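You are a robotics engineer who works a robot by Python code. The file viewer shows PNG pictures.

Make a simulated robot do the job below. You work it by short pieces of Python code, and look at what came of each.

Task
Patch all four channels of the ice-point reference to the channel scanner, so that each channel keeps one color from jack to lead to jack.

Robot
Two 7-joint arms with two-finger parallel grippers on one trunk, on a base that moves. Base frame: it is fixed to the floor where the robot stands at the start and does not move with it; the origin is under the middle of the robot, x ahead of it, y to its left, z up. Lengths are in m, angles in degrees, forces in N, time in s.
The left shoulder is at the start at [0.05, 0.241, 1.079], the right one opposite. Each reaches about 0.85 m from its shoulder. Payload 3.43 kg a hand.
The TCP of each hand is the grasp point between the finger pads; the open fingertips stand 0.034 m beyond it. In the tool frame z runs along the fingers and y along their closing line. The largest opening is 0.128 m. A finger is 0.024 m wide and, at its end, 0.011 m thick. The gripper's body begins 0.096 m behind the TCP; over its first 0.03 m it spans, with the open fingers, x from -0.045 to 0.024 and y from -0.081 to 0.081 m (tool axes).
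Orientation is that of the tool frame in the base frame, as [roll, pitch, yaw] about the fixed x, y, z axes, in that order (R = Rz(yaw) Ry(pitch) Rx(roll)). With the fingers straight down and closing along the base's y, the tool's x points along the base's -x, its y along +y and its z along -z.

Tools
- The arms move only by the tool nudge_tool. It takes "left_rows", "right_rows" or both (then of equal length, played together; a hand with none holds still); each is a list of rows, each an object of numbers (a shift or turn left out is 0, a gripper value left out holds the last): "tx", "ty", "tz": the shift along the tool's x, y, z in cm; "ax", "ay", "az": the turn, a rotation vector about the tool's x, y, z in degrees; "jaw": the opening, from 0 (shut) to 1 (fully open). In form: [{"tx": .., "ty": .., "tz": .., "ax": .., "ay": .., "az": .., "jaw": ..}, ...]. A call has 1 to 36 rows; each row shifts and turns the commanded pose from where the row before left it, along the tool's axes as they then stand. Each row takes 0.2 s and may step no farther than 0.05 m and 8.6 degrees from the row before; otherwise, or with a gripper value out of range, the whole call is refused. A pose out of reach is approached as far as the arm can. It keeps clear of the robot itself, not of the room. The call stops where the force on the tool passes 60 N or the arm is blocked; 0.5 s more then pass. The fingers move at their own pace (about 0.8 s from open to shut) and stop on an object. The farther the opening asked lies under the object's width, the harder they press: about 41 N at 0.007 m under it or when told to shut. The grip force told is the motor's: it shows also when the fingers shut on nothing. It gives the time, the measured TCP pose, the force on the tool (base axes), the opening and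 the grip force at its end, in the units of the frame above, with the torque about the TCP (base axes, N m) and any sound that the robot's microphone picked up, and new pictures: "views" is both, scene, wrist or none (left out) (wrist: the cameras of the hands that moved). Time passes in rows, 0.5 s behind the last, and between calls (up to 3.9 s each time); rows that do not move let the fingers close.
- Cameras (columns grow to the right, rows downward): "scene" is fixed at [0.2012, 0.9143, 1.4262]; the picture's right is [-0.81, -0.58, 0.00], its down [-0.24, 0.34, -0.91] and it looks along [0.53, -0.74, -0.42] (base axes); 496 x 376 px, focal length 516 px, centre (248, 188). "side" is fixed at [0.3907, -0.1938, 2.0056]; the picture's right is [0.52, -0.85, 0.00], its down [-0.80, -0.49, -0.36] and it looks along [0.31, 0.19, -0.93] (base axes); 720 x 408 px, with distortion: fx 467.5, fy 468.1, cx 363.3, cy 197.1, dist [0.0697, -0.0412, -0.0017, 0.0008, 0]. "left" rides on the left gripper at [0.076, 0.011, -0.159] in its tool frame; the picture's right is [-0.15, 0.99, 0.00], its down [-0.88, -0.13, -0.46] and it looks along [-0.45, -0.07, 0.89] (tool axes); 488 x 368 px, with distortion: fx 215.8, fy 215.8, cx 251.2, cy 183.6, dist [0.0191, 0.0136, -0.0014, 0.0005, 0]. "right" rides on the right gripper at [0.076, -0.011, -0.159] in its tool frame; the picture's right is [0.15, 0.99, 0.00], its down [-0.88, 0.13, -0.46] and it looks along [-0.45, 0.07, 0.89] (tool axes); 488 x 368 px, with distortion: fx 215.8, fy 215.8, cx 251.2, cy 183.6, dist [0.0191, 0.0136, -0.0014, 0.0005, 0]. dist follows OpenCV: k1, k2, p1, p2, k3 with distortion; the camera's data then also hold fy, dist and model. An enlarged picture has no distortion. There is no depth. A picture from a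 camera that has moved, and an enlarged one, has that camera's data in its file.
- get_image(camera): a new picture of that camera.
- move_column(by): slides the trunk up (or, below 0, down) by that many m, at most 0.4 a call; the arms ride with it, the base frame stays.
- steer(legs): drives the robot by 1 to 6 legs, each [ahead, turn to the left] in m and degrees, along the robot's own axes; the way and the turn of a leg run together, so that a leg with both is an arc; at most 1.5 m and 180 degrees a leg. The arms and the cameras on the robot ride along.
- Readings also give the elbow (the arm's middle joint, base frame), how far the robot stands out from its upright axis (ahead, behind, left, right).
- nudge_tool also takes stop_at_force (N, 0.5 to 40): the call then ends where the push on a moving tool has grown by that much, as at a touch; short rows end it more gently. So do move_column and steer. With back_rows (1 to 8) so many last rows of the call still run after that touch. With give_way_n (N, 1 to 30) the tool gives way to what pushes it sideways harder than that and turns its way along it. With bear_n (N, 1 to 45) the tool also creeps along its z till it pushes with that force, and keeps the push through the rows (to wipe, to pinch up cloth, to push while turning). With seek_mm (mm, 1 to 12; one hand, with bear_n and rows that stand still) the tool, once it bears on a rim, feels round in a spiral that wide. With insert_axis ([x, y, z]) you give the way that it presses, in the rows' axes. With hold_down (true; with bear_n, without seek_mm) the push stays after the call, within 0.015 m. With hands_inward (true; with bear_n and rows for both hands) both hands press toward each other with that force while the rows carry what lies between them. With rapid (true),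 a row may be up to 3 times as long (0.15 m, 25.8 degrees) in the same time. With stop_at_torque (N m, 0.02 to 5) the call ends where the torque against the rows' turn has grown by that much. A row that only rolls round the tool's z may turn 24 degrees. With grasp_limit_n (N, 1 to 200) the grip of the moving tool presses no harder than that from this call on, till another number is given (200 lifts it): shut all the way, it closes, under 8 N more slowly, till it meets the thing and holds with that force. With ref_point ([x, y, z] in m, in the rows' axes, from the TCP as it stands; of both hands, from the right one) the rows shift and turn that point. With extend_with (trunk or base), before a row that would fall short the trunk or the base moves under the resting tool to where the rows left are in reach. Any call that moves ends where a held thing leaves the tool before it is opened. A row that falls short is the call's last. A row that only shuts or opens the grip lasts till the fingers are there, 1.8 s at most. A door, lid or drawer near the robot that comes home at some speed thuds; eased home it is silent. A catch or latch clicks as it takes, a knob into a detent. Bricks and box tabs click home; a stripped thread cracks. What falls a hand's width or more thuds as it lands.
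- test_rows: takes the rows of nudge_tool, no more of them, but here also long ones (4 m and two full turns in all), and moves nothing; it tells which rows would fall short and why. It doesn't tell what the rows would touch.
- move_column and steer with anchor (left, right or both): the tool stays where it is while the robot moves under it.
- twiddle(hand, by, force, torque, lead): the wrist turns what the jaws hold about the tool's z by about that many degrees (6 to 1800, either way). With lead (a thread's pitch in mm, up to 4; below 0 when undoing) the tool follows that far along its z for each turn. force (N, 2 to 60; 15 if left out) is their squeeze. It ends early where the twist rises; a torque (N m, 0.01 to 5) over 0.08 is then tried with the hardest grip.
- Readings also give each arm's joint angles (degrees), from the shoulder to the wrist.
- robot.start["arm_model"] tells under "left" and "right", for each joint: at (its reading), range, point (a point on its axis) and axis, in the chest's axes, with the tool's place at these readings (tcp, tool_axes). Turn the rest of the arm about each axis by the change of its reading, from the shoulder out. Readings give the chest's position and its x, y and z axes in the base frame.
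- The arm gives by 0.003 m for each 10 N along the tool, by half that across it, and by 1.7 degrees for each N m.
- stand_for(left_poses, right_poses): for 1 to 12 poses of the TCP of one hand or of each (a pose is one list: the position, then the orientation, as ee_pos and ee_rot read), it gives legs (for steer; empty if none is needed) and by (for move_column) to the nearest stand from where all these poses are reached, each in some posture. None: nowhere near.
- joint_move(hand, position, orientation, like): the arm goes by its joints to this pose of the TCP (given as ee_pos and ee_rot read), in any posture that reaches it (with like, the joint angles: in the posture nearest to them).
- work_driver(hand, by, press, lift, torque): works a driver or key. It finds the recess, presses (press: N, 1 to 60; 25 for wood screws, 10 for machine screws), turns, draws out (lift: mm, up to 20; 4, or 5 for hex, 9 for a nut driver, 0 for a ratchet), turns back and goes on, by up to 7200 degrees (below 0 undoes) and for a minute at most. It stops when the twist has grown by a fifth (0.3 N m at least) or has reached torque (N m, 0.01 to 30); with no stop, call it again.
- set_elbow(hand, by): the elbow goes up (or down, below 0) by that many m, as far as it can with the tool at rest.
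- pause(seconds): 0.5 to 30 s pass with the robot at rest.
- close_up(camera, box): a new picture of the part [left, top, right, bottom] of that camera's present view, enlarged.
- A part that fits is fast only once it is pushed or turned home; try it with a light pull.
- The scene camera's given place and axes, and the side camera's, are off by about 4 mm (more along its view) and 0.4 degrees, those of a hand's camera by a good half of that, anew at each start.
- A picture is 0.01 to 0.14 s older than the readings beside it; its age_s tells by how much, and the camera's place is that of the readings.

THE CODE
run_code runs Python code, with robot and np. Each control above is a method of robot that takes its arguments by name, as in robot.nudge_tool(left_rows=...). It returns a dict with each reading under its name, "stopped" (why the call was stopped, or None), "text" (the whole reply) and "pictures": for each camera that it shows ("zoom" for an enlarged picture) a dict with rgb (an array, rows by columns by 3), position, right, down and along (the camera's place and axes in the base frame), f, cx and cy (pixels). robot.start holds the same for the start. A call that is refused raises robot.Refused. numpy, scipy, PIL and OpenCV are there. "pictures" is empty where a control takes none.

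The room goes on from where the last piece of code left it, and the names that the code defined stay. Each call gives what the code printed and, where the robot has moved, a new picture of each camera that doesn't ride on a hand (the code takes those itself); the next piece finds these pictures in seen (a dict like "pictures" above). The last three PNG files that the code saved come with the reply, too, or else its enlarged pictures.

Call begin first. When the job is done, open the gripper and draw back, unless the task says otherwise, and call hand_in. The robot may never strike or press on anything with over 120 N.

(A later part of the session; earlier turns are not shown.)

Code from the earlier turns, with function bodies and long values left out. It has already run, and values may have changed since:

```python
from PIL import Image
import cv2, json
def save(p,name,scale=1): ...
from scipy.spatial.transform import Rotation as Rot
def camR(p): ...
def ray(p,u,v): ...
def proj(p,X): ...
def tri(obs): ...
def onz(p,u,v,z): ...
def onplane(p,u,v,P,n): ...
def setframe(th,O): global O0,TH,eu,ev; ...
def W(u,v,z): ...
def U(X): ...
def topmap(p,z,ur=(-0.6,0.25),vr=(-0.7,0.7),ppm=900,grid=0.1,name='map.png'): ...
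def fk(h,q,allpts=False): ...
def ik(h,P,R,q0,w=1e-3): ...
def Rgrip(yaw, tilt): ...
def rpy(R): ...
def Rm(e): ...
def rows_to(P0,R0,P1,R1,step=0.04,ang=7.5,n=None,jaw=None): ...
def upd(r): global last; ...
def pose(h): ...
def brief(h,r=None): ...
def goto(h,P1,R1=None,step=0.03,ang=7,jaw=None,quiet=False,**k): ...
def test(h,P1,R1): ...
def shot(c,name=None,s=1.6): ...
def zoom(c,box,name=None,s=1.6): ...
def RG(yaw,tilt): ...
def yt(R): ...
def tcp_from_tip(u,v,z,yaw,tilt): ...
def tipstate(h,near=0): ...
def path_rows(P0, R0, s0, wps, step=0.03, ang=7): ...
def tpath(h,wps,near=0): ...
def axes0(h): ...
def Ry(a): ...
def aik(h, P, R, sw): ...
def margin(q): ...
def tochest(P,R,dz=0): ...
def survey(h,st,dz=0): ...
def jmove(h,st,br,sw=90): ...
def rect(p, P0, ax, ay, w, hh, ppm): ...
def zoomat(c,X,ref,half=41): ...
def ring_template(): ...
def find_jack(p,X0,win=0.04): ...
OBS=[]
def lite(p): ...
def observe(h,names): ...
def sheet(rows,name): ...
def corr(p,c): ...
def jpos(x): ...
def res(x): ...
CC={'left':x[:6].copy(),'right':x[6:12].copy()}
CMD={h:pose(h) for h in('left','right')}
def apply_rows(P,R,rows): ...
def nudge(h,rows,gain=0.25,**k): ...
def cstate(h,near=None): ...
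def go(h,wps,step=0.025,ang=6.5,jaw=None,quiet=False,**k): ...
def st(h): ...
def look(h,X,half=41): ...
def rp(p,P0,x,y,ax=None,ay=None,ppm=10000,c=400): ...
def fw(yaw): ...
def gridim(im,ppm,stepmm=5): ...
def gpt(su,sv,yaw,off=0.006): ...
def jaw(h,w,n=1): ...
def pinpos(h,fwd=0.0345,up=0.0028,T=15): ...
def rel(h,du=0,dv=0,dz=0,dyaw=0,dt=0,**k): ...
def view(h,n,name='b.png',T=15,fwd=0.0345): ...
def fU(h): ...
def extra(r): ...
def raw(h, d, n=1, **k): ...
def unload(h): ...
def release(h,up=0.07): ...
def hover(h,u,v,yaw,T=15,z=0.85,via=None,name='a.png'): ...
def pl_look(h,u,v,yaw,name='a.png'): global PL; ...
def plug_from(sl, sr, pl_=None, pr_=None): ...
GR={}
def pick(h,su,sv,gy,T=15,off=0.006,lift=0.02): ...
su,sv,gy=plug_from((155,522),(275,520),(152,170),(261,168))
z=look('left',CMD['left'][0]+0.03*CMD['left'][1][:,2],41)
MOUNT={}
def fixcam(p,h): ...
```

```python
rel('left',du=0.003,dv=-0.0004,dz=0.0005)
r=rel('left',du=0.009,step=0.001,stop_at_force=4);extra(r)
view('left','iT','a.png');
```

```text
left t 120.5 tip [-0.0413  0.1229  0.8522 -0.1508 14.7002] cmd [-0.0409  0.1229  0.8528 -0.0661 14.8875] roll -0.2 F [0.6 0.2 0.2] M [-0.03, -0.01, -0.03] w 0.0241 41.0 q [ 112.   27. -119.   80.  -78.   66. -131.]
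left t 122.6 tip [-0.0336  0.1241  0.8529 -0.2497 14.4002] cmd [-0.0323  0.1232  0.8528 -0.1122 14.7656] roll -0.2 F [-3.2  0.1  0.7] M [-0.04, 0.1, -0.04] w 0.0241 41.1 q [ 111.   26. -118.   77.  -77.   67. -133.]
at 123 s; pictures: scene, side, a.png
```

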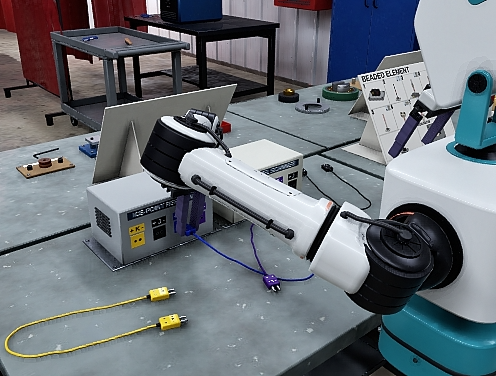

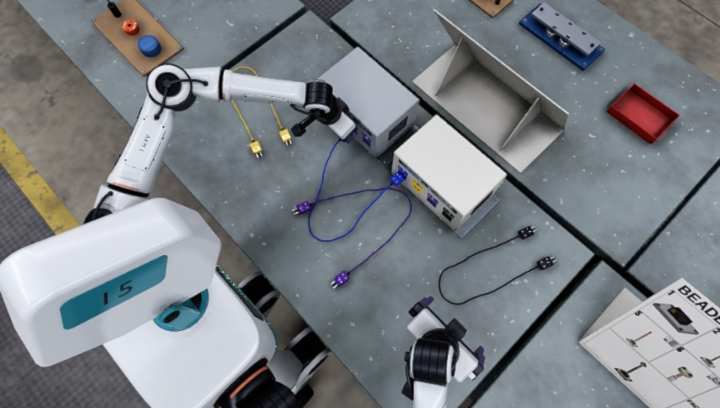

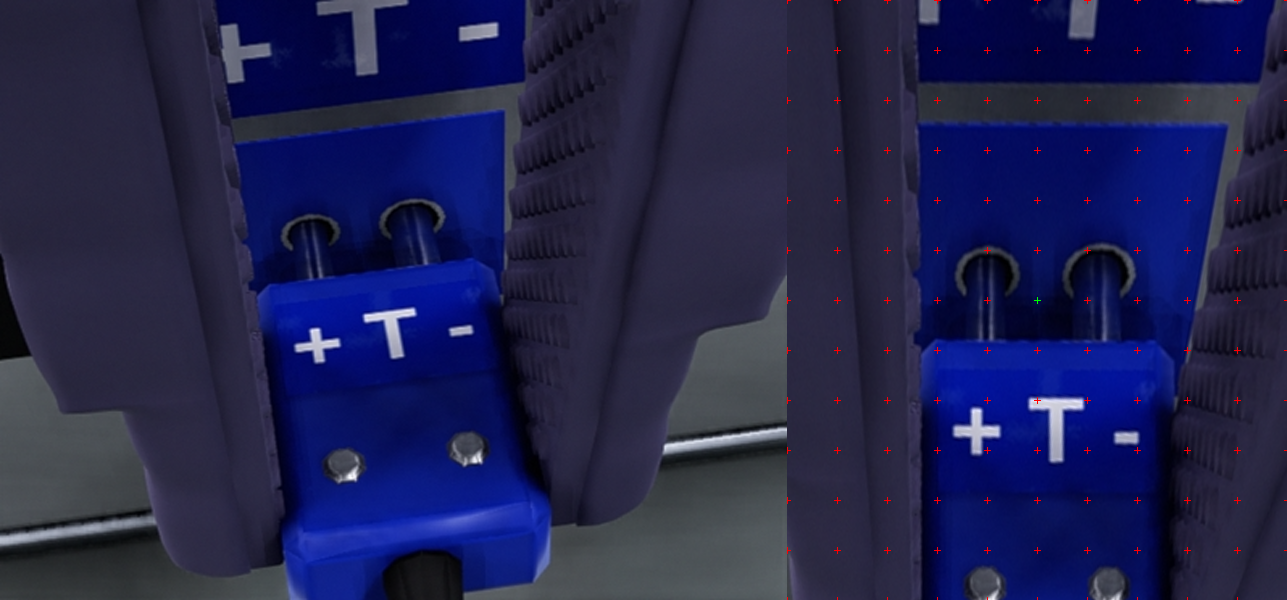

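```python
def heard(r): return [l for l in r['text'].split('\n') if l.startswith('heard')]
def push(h,fmax=20):
    snap=False
    for i in range(14):
        F_=fU(h);lat=np.clip(F_[1:]*0.8e-4,-4e-4,4e-4)*(np.abs(F_[1:])>1.5)
        r=raw(h,[0.002,lat[0],lat[1]],2,stop_at_force=15);s=heard(r);snap=snap or bool(s)
        print(i,tipstate(h)[:3],fU(h).round(1),s,r['stopped'] or '')
        if r['stopped'] or fU(h)[0]<-(fmax if snap else fmax+6):break
    return snap
def tug(h):
    u0=tipstate(h)[0]
    for i in range(4):
        r=raw(h,[-0.0008,0,0],1);extra(r)
        if fU(h)[0]>2.5:break
    print('tug',fU(h).round(1),'moved mm',(tipstate(h)[0]-u0)*1000)
    for k in range(4):
        r=raw(h,[0.0015,0,0],1);extra(r)
        if fU(h)[0]<-6:break
    unload(h)
if push('left'):
    unload('left');tug('left');release('left')
go('left',[(-0.15,0.12,0.93,40,15),(-0.2,0.1,0.93,100,15)])
zoom('scene',[150,185,330,310],'a.png',2);zoom('side',[280,120,430,300],'b.png',1.5);shot('left','c.png',2);
```

```text
0 [-0.031   0.1248  0.8539] [-3.6 -0.4  1.8] [] 
1 [-0.0284  0.1239  0.8535] [-3.6 -1.4 -0.2] [] 
2 [-0.0282  0.124   0.8535] [-6.1  0.1  1.2] [] 
3 [-0.0279  0.1233  0.8543] [-8.3  1.3 -1. ] [] 
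4 [-0.0266  0.123   0.8546] [-11.    1.2  -0.1] [] 
5 [-0.0261  0.1231  0.8546] [-12.9   0.7   1. ] [] 
6 [-0.0212  0.1239  0.8538] [-9.9  0.4  0. ] ['heard: snap'] 
7 [-0.0212  0.1238  0.8539] [-14.5   1.7   1.2] [] 
8 [-0.0211  0.1239  0.854 ] [-18.4   0.5   2.3] [] 
9 [-0.0211  0.1239  0.8541] [-22.9   0.6   0.7] [] 
unloaded 3 [-2.3113  0.5271 -0.6   ] [-0.021   0.1239  0.8536 -0.175  14.5   ]
tug [ 3.1 -2.5 -2.7] moved mm -0.015275026999578278
unloaded 1 [ 0.281  -1.0635 -3.4   ] [-0.021   0.1239  0.8535 -0.3    14.6   ]
left t 135.4 tip [-0.022   0.1228  0.8537 -0.3    14.7   ] cmd [-0.022   0.1228  0.8537 -0.3    14.7   ] roll 0.0 F [0.3 0.2 0.6] M [-0.02, -0.01, -0.02] w 0.034 0.0 q [ 110.   25. -117.   74.  -77.   68. -135.]
left t 137.1 tip [-0.0319  0.1219  0.884  -0.3    14.7   ] cmd [-0.0334  0.1226  0.8838 -0.3    14.7   ] roll 0.0 F [0.4 0.2 0.5] M [0.0, 0.01, 0.0] w 0.034 0.1 q [ 114.   26. -116.   76.  -76.   71. -134.]
left t 138.2 tip [-0.065   0.1234  0.9262 -0.2    14.8   ] cmd [-0.0638  0.1228  0.9244 -0.275  14.725 ] roll 0.0 F [ 0.1  0.1 -0.4] M [0.02, -0.01, -0.01] w 0.034 0.0 q [ 120.   29. -116.   84.  -74.   74. -131.]
left t 141.9 tip [ -0.1983   0.0984   0.9293 100.6213  15.2004] cmd [ -0.1996   0.0996   0.9298 100.1554  15.0504] roll -0.3 F [0.3 0.6 0.2] M [-0.01, 0.05, 0.0] w 0.034 0.1 q [ 132.   15. -126.   91.  -54.   86.  -22.]
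at 142 s; pictures: scene, side, a.png, b.png, c.png
```

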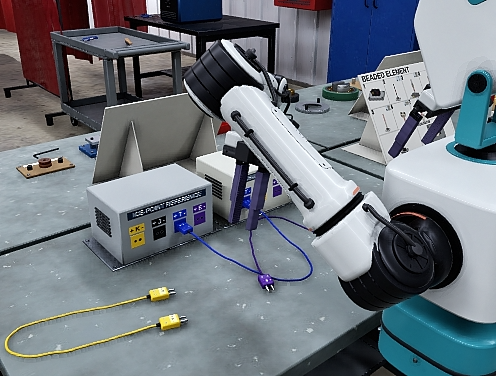

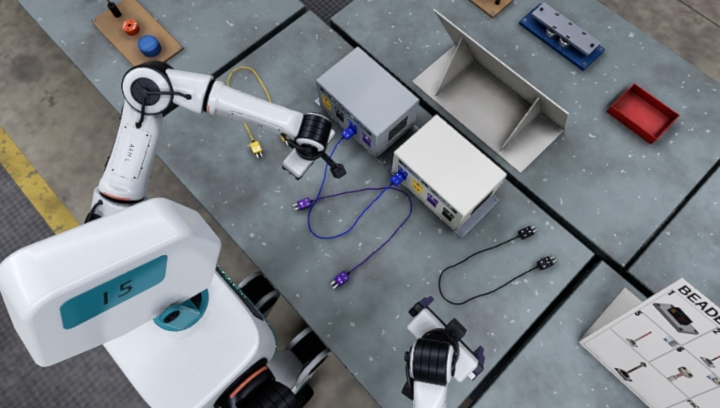

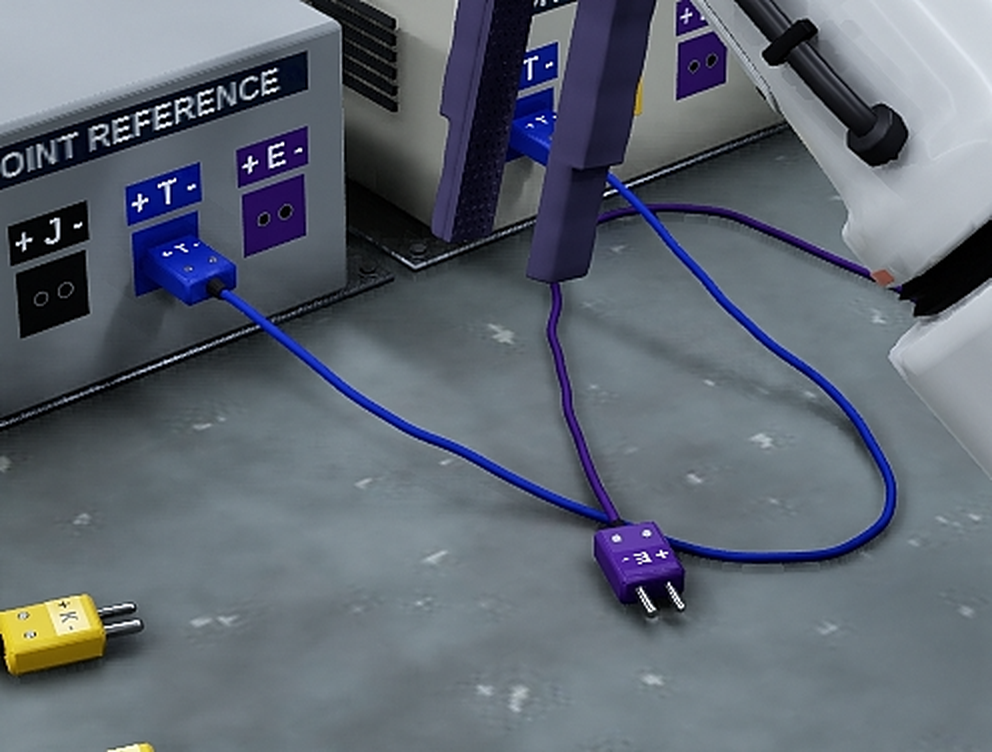

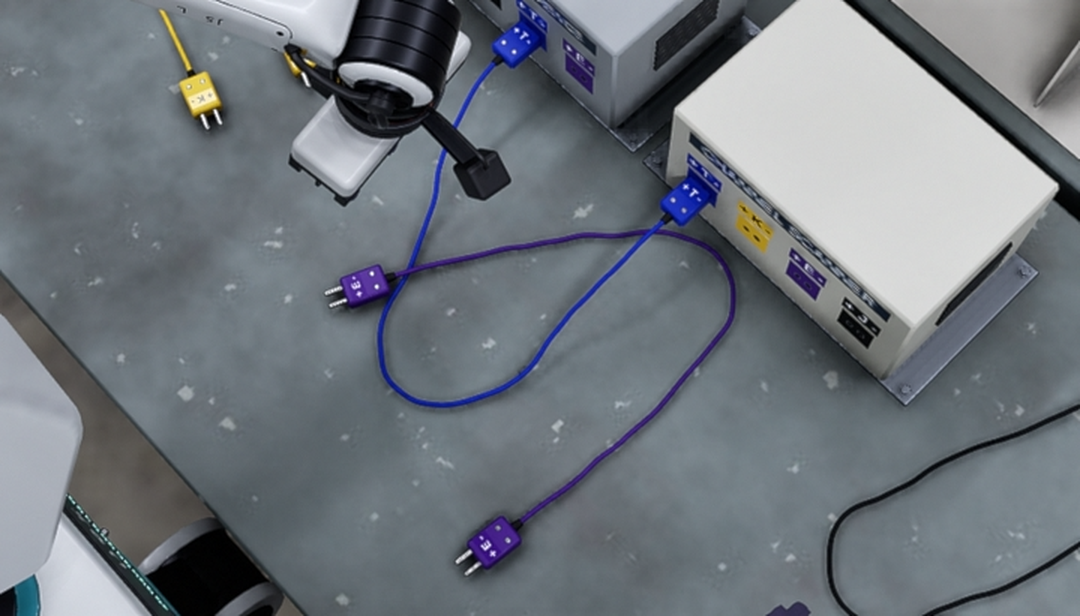

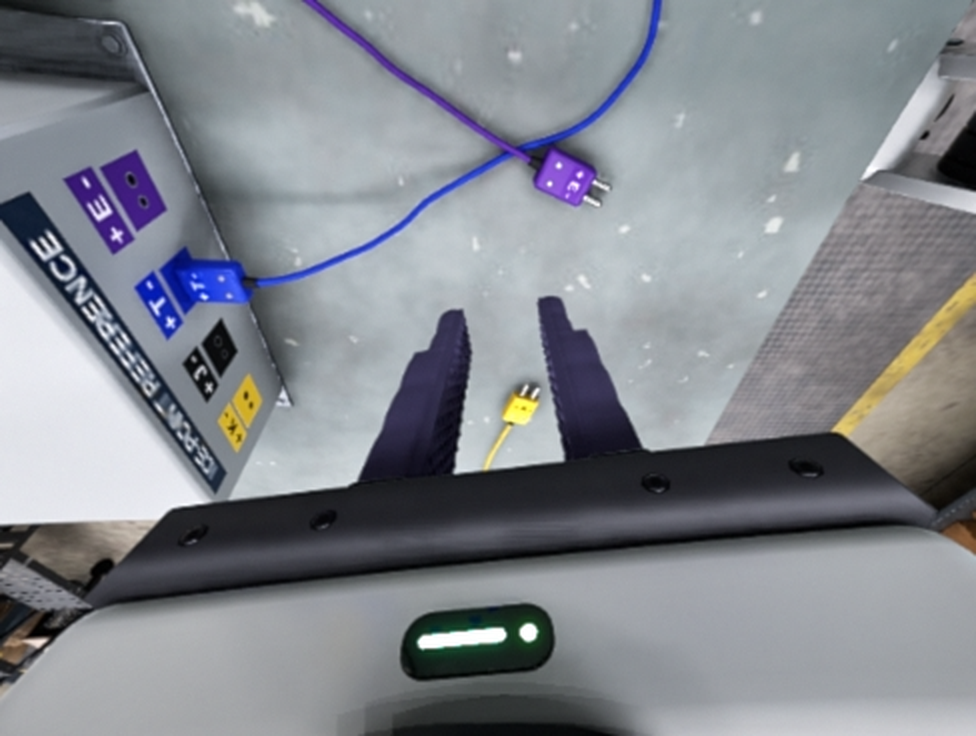

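```python
Dn=seen['side'];a=U(onz(Dn,303,204,0.81));b=U(onz(Dn,293,207,0.807));print(a,np.degrees(np.arctan2(*(b-a)[1::-1])))
hover('left',a[0]-0.004,a[1]-0.004,143);
```

```text
[-0.2433  0.0674  0.81  ] 151.76843305531202
left t 144.2 tip [ -0.2486   0.0625   0.8483 142.9472  15.3002] cmd [ -0.2476   0.0632   0.8496 142.9869  15.075 ] roll -0.2 F [-0.1  0.1 -0.1] M [0.01, -0.03, -0.03] w 0.051 0.1 q [ 123.   14. -127.   95.  -50.   77.   23.]
at 144 s; pictures: scene, side, a.png
```

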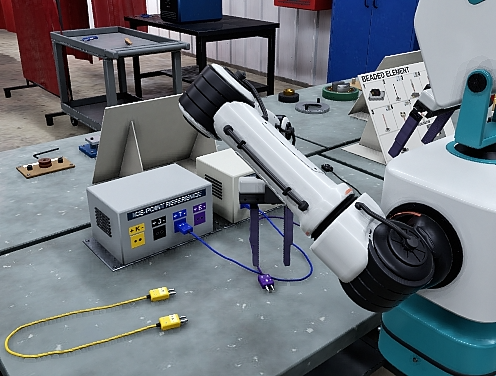

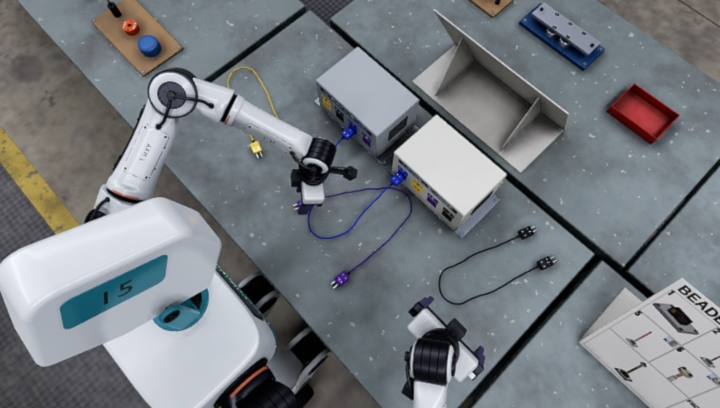

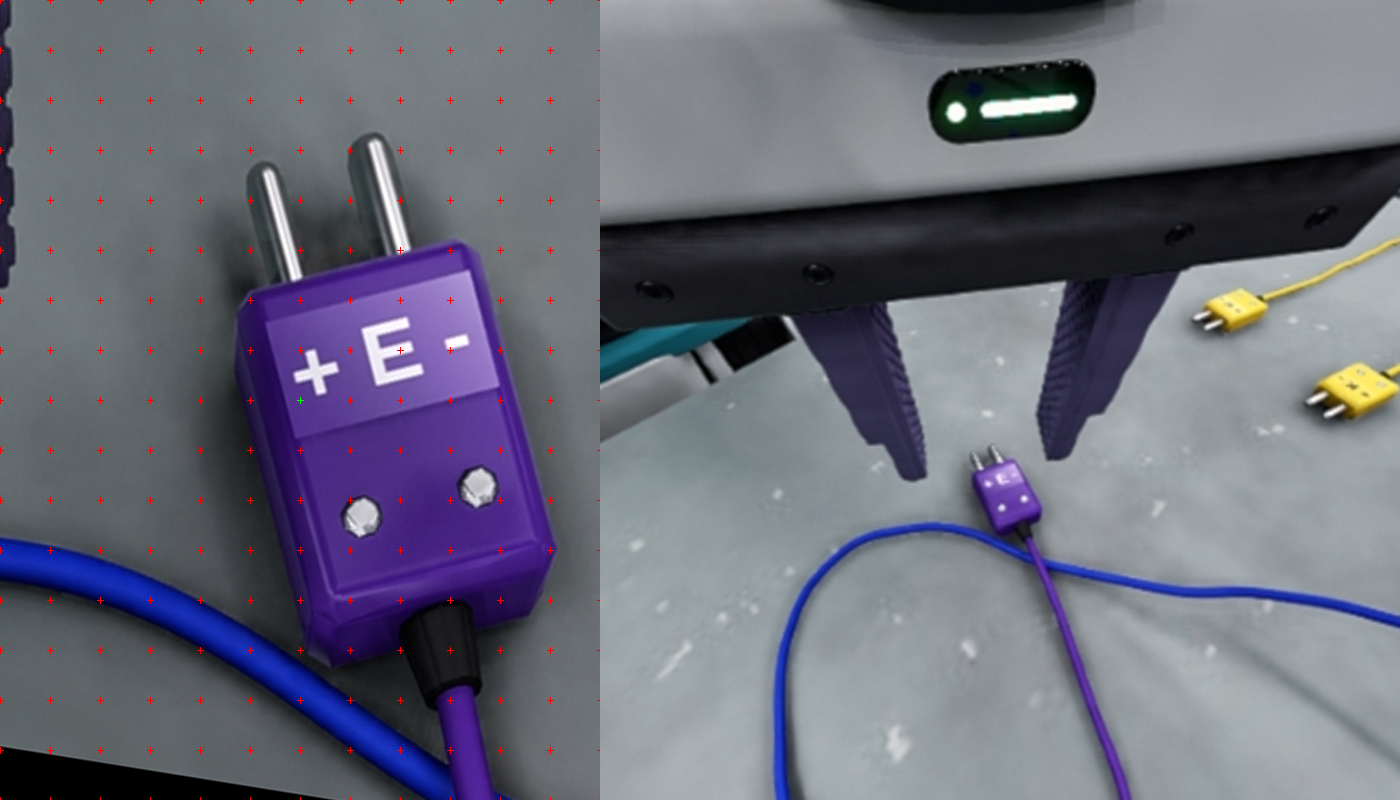

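```python
su,sv,gy=plug_from((361,517),(478,486),(266,180),(371,152))
h='left';T=15;zt=0.8034
gu,gv=gpt(su,sv,gy,0.023)
go(h,[(gu,gv,0.825,gy,T)],jaw=0.29)
pl_look(h,su,sv,gy,'a.png');
```

```text
angles 14.839939161912914 16.754065220079056
screws [-0.232   0.0668  0.8134] yaw 159.11602320069034 spacing 121.03718436910205
left t 145.2 tip [ -0.2517   0.0742   0.8239 159.0741  15.    ] cmd [ -0.2531   0.0748   0.8247 159.1055  15.    ] roll -0.1 F [-0.2  0.3  0.4] M [-0.03, -0.01, 0.02] w 0.0374 0.0 q [ 120.   18. -128.   97.  -51.   74.   37.]
at 145 s; pictures: scene, side, a.png
```

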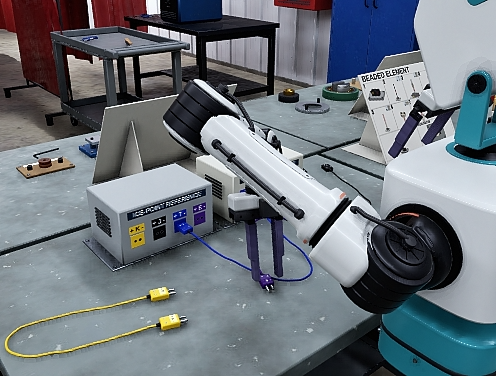

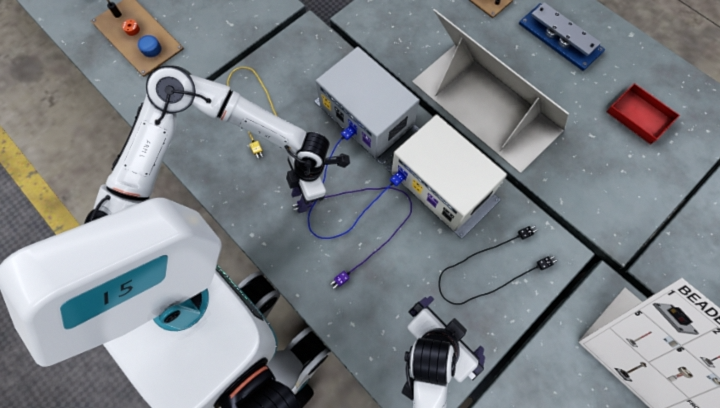

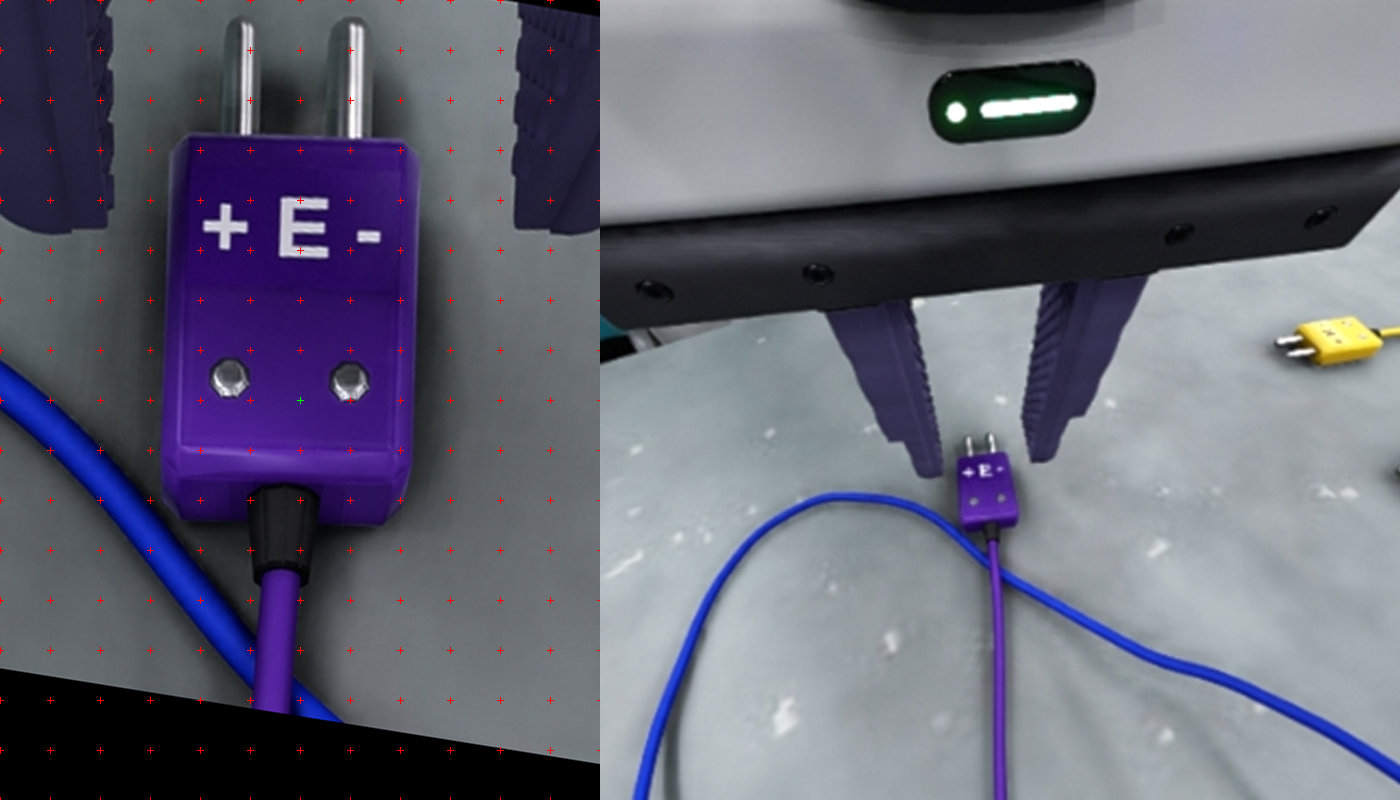

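```python
su,sv,gy=plug_from((229,378),(349,381),(242,35),(353,36))
gu,gv=gpt(su,sv,gy,0.025)
r=go(h,[(gu,gv,zt+0.006,gy,T)],step=0.005,stop_at_force=6)
if not r['stopped']:
    r=go(h,[(gu,gv,zt-0.004,gy,T)],step=0.001,stop_at_force=3)
    z0=cstate(h)[2]
    r=go(h,[(gu,gv,z0+0.0007,gy,T),(*gpt(su,sv,gy,0.001),z0+0.0007,gy,T)],step=0.003,stop_at_force=6)
    r=go(h,[(*gpt(su,sv,gy,0.006),z0+0.0007,gy,T)],step=0.003)
pl_look(h,su,sv,gy,'a.png');
```

```text
angles -1.4320961841646465 -1.4154507172216546
screws [-0.2343  0.0666  0.8134] yaw 157.69502399448768 spacing 120.03749414245534
left t 146.4 tip [ -0.2556   0.0762   0.8092 157.8738  15.2   ] cmd [ -0.257    0.0761   0.8093 157.7397  15.05  ] roll -0.1 F [0.1 0.  0.5] M [0.0, 0.01, -0.02] w 0.0374 0.1 q [ 118.   19. -128.   98.  -54.   73.   38.]
!! stopped in row 9 (left hand): the force on the tool changed by as much as was asked; the commanded pose now lies on the row's line, as far along as the tool got []
left t 148.7 tip [ -0.2582   0.0749   0.803  157.9738  15.2   ] cmd [ -0.2581   0.0749   0.803  157.8066  15.0801] roll -0.1 F [ 1.2 -0.3  1. ] M [0.01, -0.01, 0.0] w 0.0374 0.0 q [ 117.   19. -128.   98.  -55.   72.   38.]
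left t 150.9 tip [ -0.2349   0.0684   0.8021 157.9     14.7   ] cmd [ -0.2352   0.0673   0.8033 157.7463  14.925 ] roll -0.0 F [-0.3  0.2 -0.2] M [0.01, -0.01, 0.0] w 0.0374 0.0 q [ 115.   17. -127.   92.  -54.   74.   35.]
left t 151.7 tip [ -0.2398   0.0694   0.8047 157.9     14.6   ] cmd [ -0.2399   0.069    0.8039 157.7463  14.9   ] roll -0.0 F [ 1.3 -0.5  0.7] M [-0.04, -0.02, -0.01] w 0.0374 0.1 q [ 116.   17. -127.   94.  -54.   74.   36.]
at 152 s; pictures: scene, side, a.png
```

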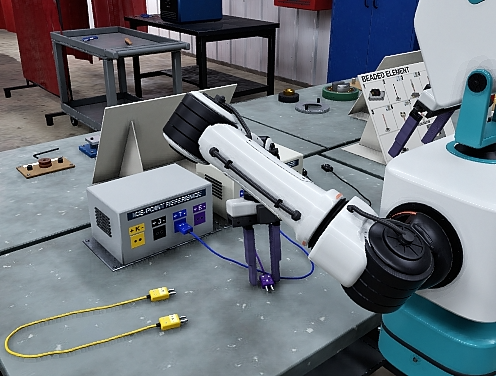

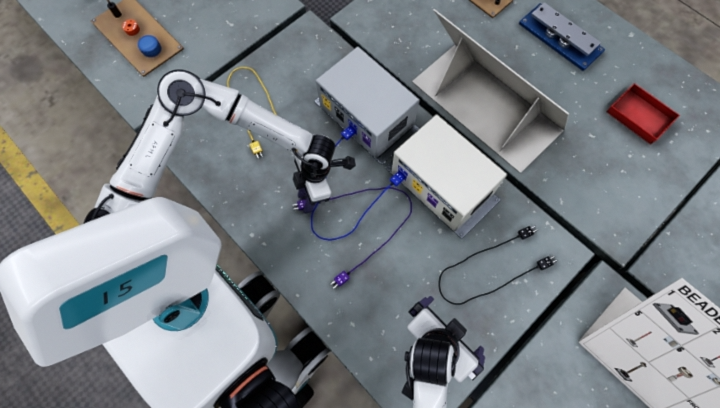

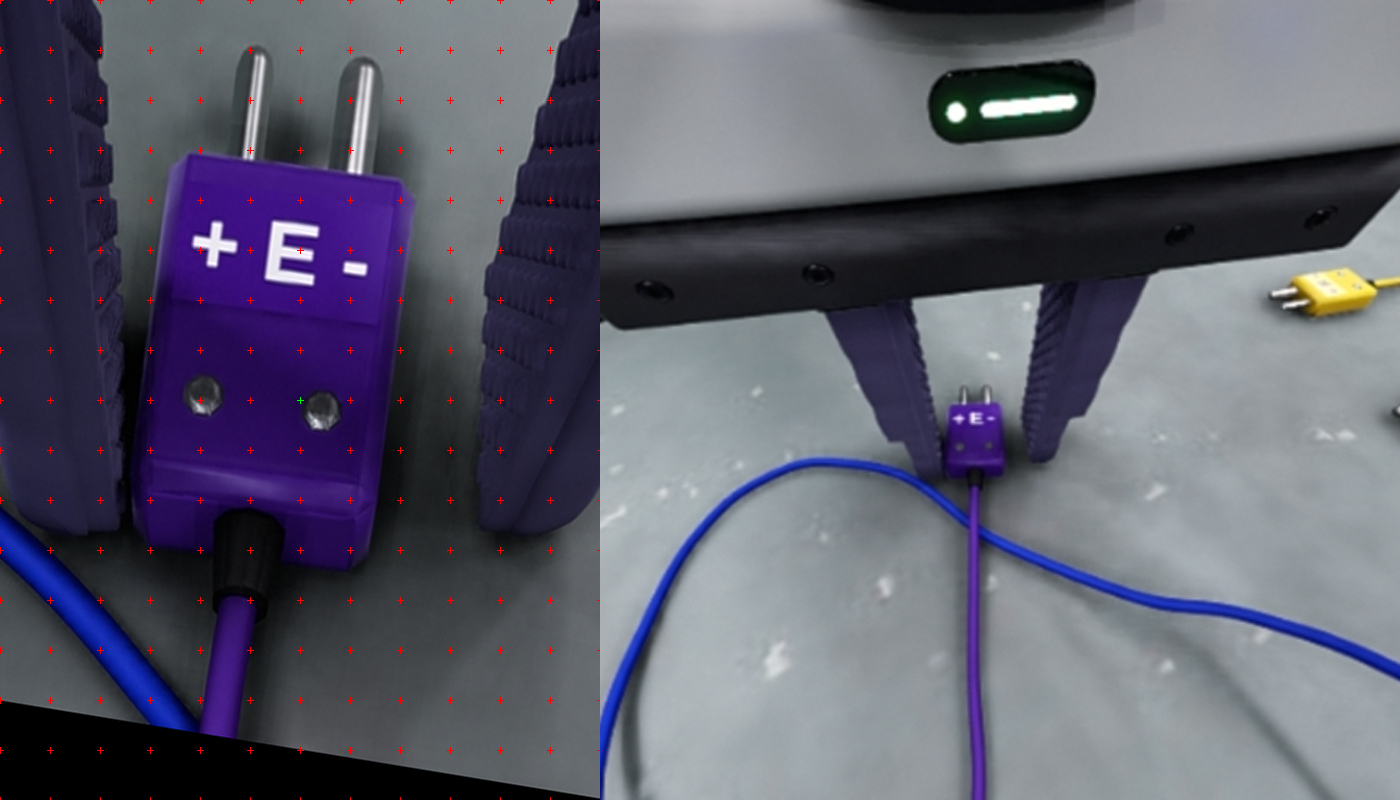

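```python
su,sv,gy=plug_from((203,395),(322,411),(255,62),(362,75))
go(h,[(*gpt(su,sv,gy,0.0055),cstate(h)[2],gy,T)],step=0.003)
jaw(h,0.24);jaw(h,0,2);st(h)
rel(h,dz=0.05,step=0.008)
z=look('left',CMD['left'][0]+0.03*CMD['left'][1][:,2],41);save(z,'a.png',1.5);shot('left','b.png',1.6);
```

```text
angles -7.657709693713878 -7.83012719185207
screws [-0.2355  0.063   0.8134] yaw 149.922369302015 spacing 120.07081243999309
left t 152.5 tip [ -0.2399   0.0661   0.8047 149.8479  15.1002] cmd [ -0.2402   0.0658   0.8041 149.9038  15.025 ] roll -0.2 F [ 0.2 -0.4  0. ] M [-0.01, 0.01, 0.0] w 0.0374 0.1 q [ 115.   16. -126.   93.  -56.   75.   30.]
left t 153.8 tip [ -0.24     0.0661   0.8047 149.7479  15.1002] cmd [ -0.2401   0.0659   0.8043 149.8477  15.052 ] roll -0.2 F [ 0.2 -1.5  0.6] M [0.04, 0.02, 0.0] w 0.0241 41.4 q [ 115.   16. -126.   93.  -56.   75.   30.]
left t 155.6 tip [ -0.2396   0.0661   0.8543 149.8035  15.0007] cmd [ -0.24     0.066    0.8543 149.8367  15.0391] roll 0.4 F [ 1.1  0.5 -1.2] M [0.0, 0.0, 0.03] w 0.0241 40.7 q [ 120.   17. -123.   93.  -53.   81.   29.]
at 156 s; pictures: scene, side, a.png, b.png
```

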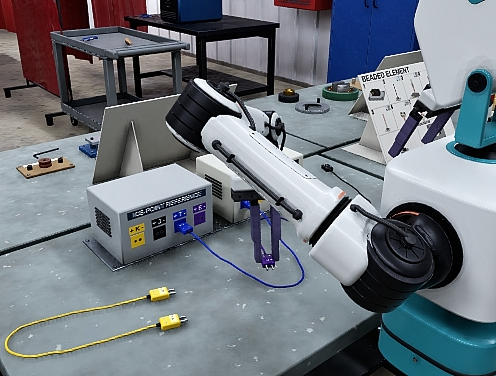

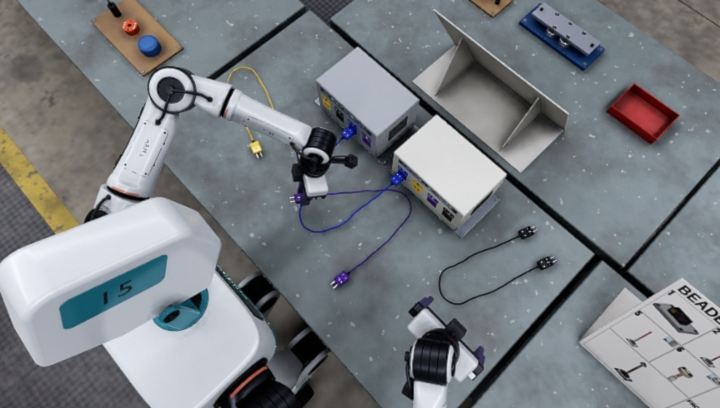

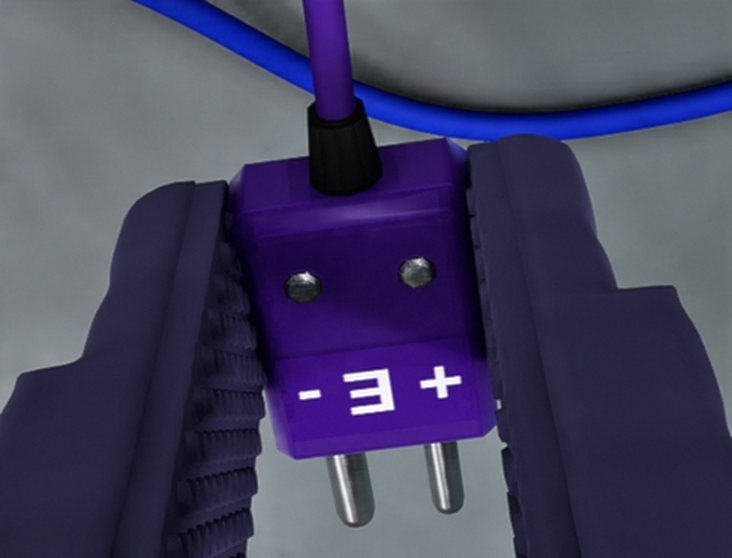

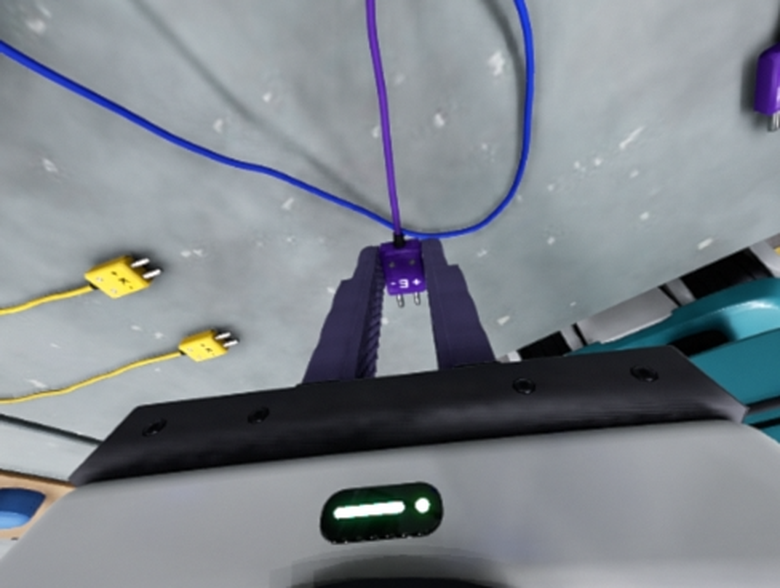

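```python
go('left',[(-0.21,0.075,0.865,90,15),(-0.13,0.07,0.87,20,15),(-0.075,0.069,0.865,0,15),(-0.065,0.0695,0.853,0,15)],step=0.015,ang=5.5)
shot('left','b.png',1.6)
go('left',[(-0.046,0.0695,0.853,0,15)],step=0.008,stop_at_force=5)
view('left','iE','a.png');
```

```text
left t 162.1 tip [-0.066   0.0712  0.8527  0.2218 15.1004] cmd [-0.0652  0.0699  0.8529  0.0555 15.0252] roll -0.3 F [ 0.  -0.1  0.3] M [-0.01, 0.02, -0.01] w 0.0242 40.7 q [ 109.   24. -112.   85.  -84.   70. -120.]
left t 163.2 tip [-0.0459  0.0692  0.8532  0.3482 15.0002] cmd [-0.046   0.0694  0.853   0.0871 15.0001] roll -0.2 F [ 0.5  0.2 -1.1] M [-0.01, 0.02, -0.01] w 0.0242 41.1 q [ 108.   22. -111.   79.  -83.   71. -124.]
at 163 s; pictures: scene, side, b.png, a.png
```

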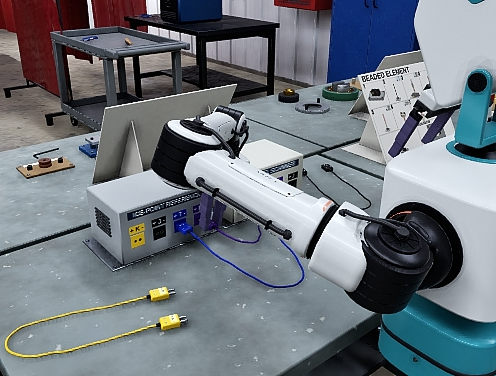

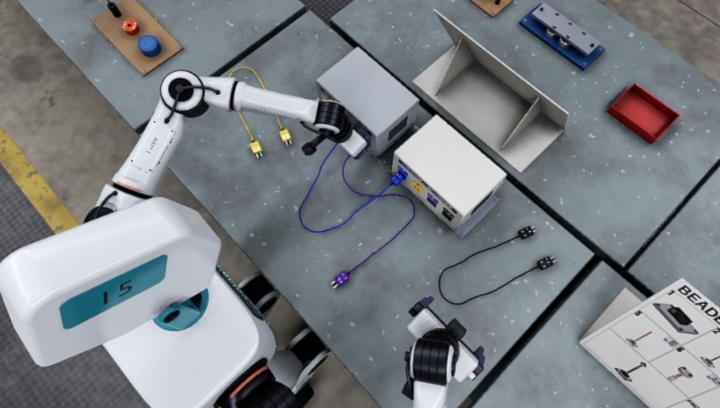

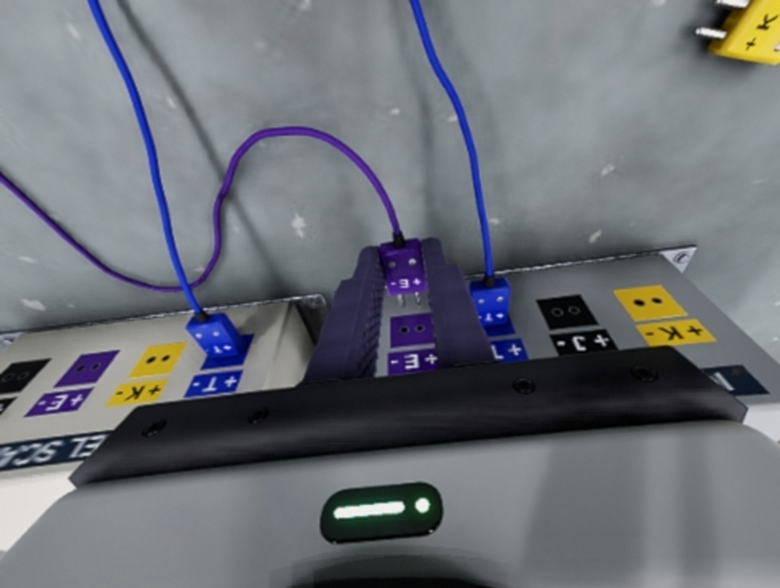

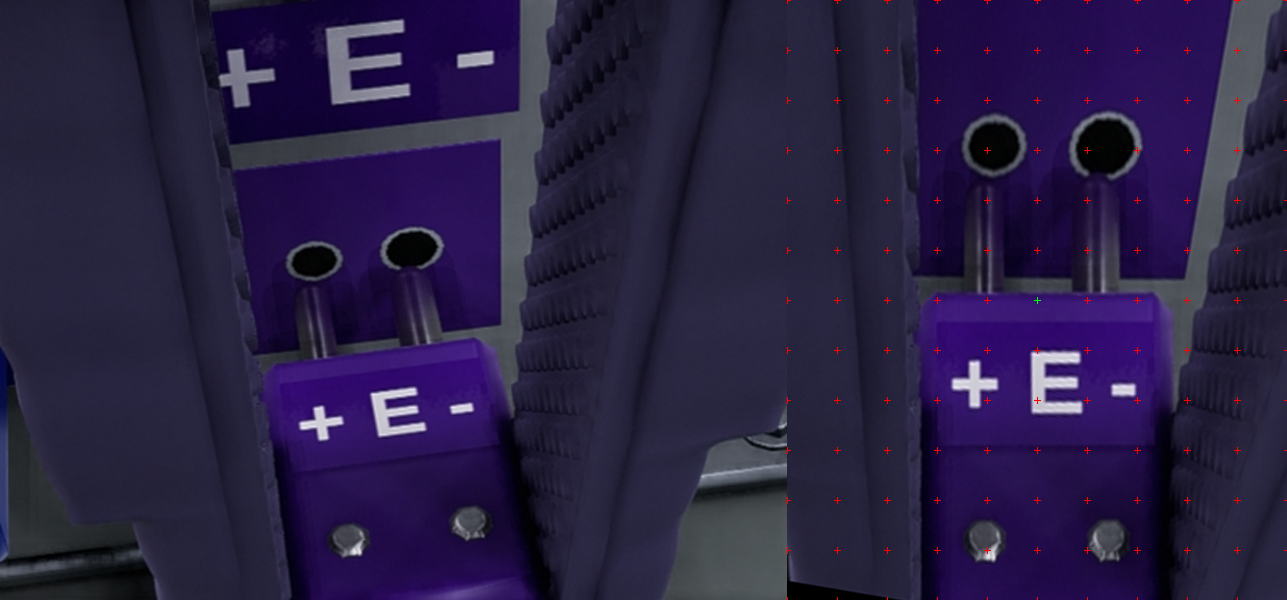

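```python
rel('left',du=0.001,dv=-0.0009,dz=0.0005)
r=rel('left',du=0.008,step=0.001,stop_at_force=4);extra(r)
view('left','iE','a.png');
```

```text
left t 163.7 tip [-0.0431  0.0694  0.8541  0.3479 15.1002] cmd [-0.0445  0.0687  0.8537  0.1523 15.0252] roll -0.2 F [-0.8  0.4 -0.4] M [-0.01, 0.02, -0.02] w 0.0242 40.6 q [ 108.   21. -111.   78.  -83.   71. -125.]
left t 165.6 tip [-0.0371  0.0688  0.8535  0.3482 15.0002] cmd [-0.0367  0.0687  0.8536  0.2013 15.019 ] roll -0.2 F [-1.8  0.4 -1. ] M [0.05, 0.09, -0.01] w 0.0242 40.8 q [ 107.   20. -111.   76.  -83.   71. -126.]
at 166 s; pictures: scene, side, a.png
```

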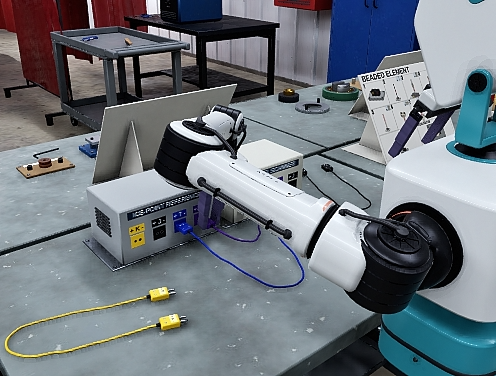

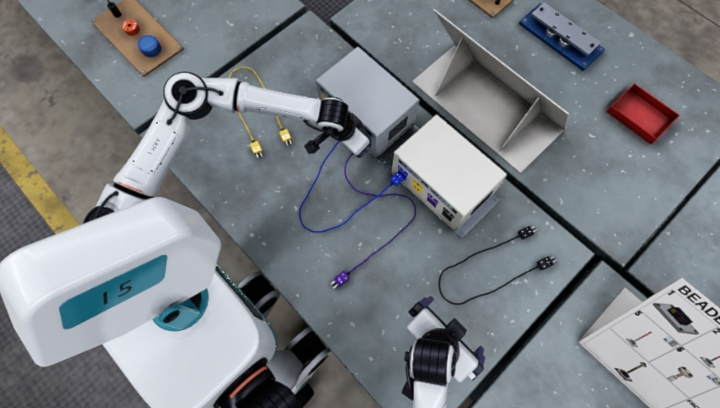

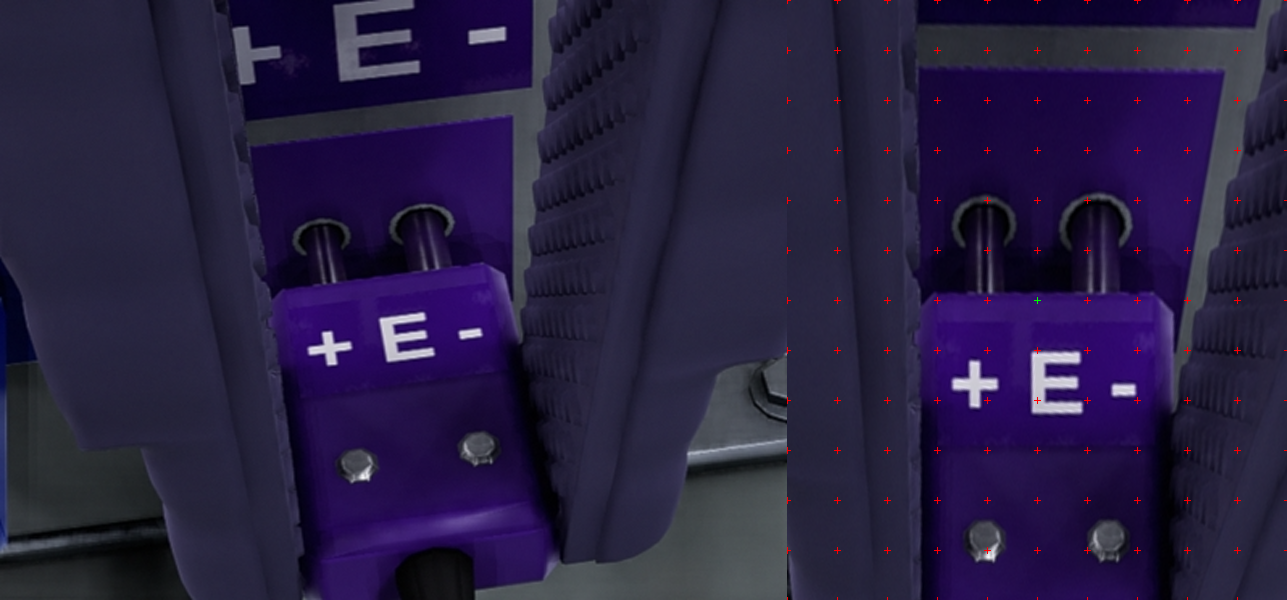

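```python
if push('left'):
    unload('left');tug('left');release('left')
    go('left',[(-0.13,0.15,0.96,0,15),(-0.22,0.26,0.98,0,15)])
    a=U(onz(seen['side'],341,278,0.81));print(a)
    tpath('right',[(-0.25,-0.28,0.95,-90,15),(-0.31,-0.15,0.89,-180,15),(-0.31,-0.15,0.803,-180,15)])
    hover('right',-0.312,-0.15,-180,via=[(-0.25,-0.28,0.95,-90,15)]);
```

```text
0 [-0.0355  0.0691  0.853 ] [-3.3 -0.1  0.8] [] 
1 [-0.0336  0.0701  0.8523] [-3.5 -0.1 -1.8] [] 
2 [-0.0328  0.0696  0.853 ] [-6.3  0.5  0.3] [] 
3 [-0.0316  0.0696  0.8542] [-8.8  1.3  1.5] [] 
4 [-0.0306  0.0694  0.8541] [-11.3   1.4   2.4] [] 
5 [-0.0288  0.0685  0.853 ] [-8.8  1.1  0.6] [] 
6 [-0.0263  0.069   0.8533] [-12.3   1.6   2.6] ['heard: snap'] 
7 [-0.0263  0.069   0.8534] [-16.3   3.6   3.2] [] 
8 [-0.0263  0.0691  0.8535] [-17.3   3.3   2.4] [] 
9 [-0.0264  0.0693  0.8536] [-24.2   1.9   1.3] [] 
unloaded 5 [ 2.1199 -2.5428 -2.7   ] [-0.0263  0.0694  0.8529 -0.0741 15.    ]
tug [ 5.6 -3.4 -2.9] moved mm -0.7252863973475077
unloaded 3 [-0.4779 -0.54   -0.9   ] [-0.027   0.0679  0.8531 -0.2    14.9   ]
left t 180.0 tip [-0.0267  0.0683  0.8533 -0.1    15.    ] cmd [-0.0267  0.0683  0.8533 -0.1    15.    ] roll -0.0 F [ 0.2  0.5 -0.8] M [-0.06, -0.03, -0.02] w 0.0339 0.0 q [ 106.   19. -110.   72.  -83.   72. -128.]
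left t 181.8 tip [-0.0402  0.0704  0.8844 -0.1    15.    ] cmd [-0.0391  0.0688  0.8835 -0.1    15.    ] roll -0.0 F [-0.5  0.7 -0.4] M [0.04, -0.06, -0.01] w 0.0339 0.0 q [ 110.   21. -110.   76.  -81.   74. -127.]
left t 182.9 tip [-0.0718  0.0687  0.9216  0.1    15.1   ] cmd [-0.0698  0.0688  0.923  -0.05   15.025 ] roll -0.0 F [ 0.1 -0.2  0.4] M [0.01, 0.02, -0.01] w 0.0339 0.1 q [ 115.   24. -108.   84.  -79.   77. -123.]
left t 185.6 tip [-0.2182  0.2579  0.9801  0.     15.2   ] cmd [-0.2196  0.2595  0.98    0.     15.05  ] roll -0.0 F [0.5 0.3 0. ] M [0.05, -0.01, 0.01] w 0.0339 0.0 q [ 132.   67. -107.  117.  -77.   92. -131.]
[-0.3062 -0.1524  0.81  ]
right [3, 6, 7] every row is in reach
right t 192.1 tip [  -0.3149   -0.1502    0.8494 -180.3      15.2   ] cmd [  -0.3127   -0.15      0.8498 -180.075    15.05  ] roll 0.0 F [ 0.4 -0.2 -0.3] M [0.01, 0.03, -0.02] w 0.0509 0.1 q [ 128.   23. -129.  111.  -46.   67.   62.]
at 192 s; pictures: scene, side, a.png
```

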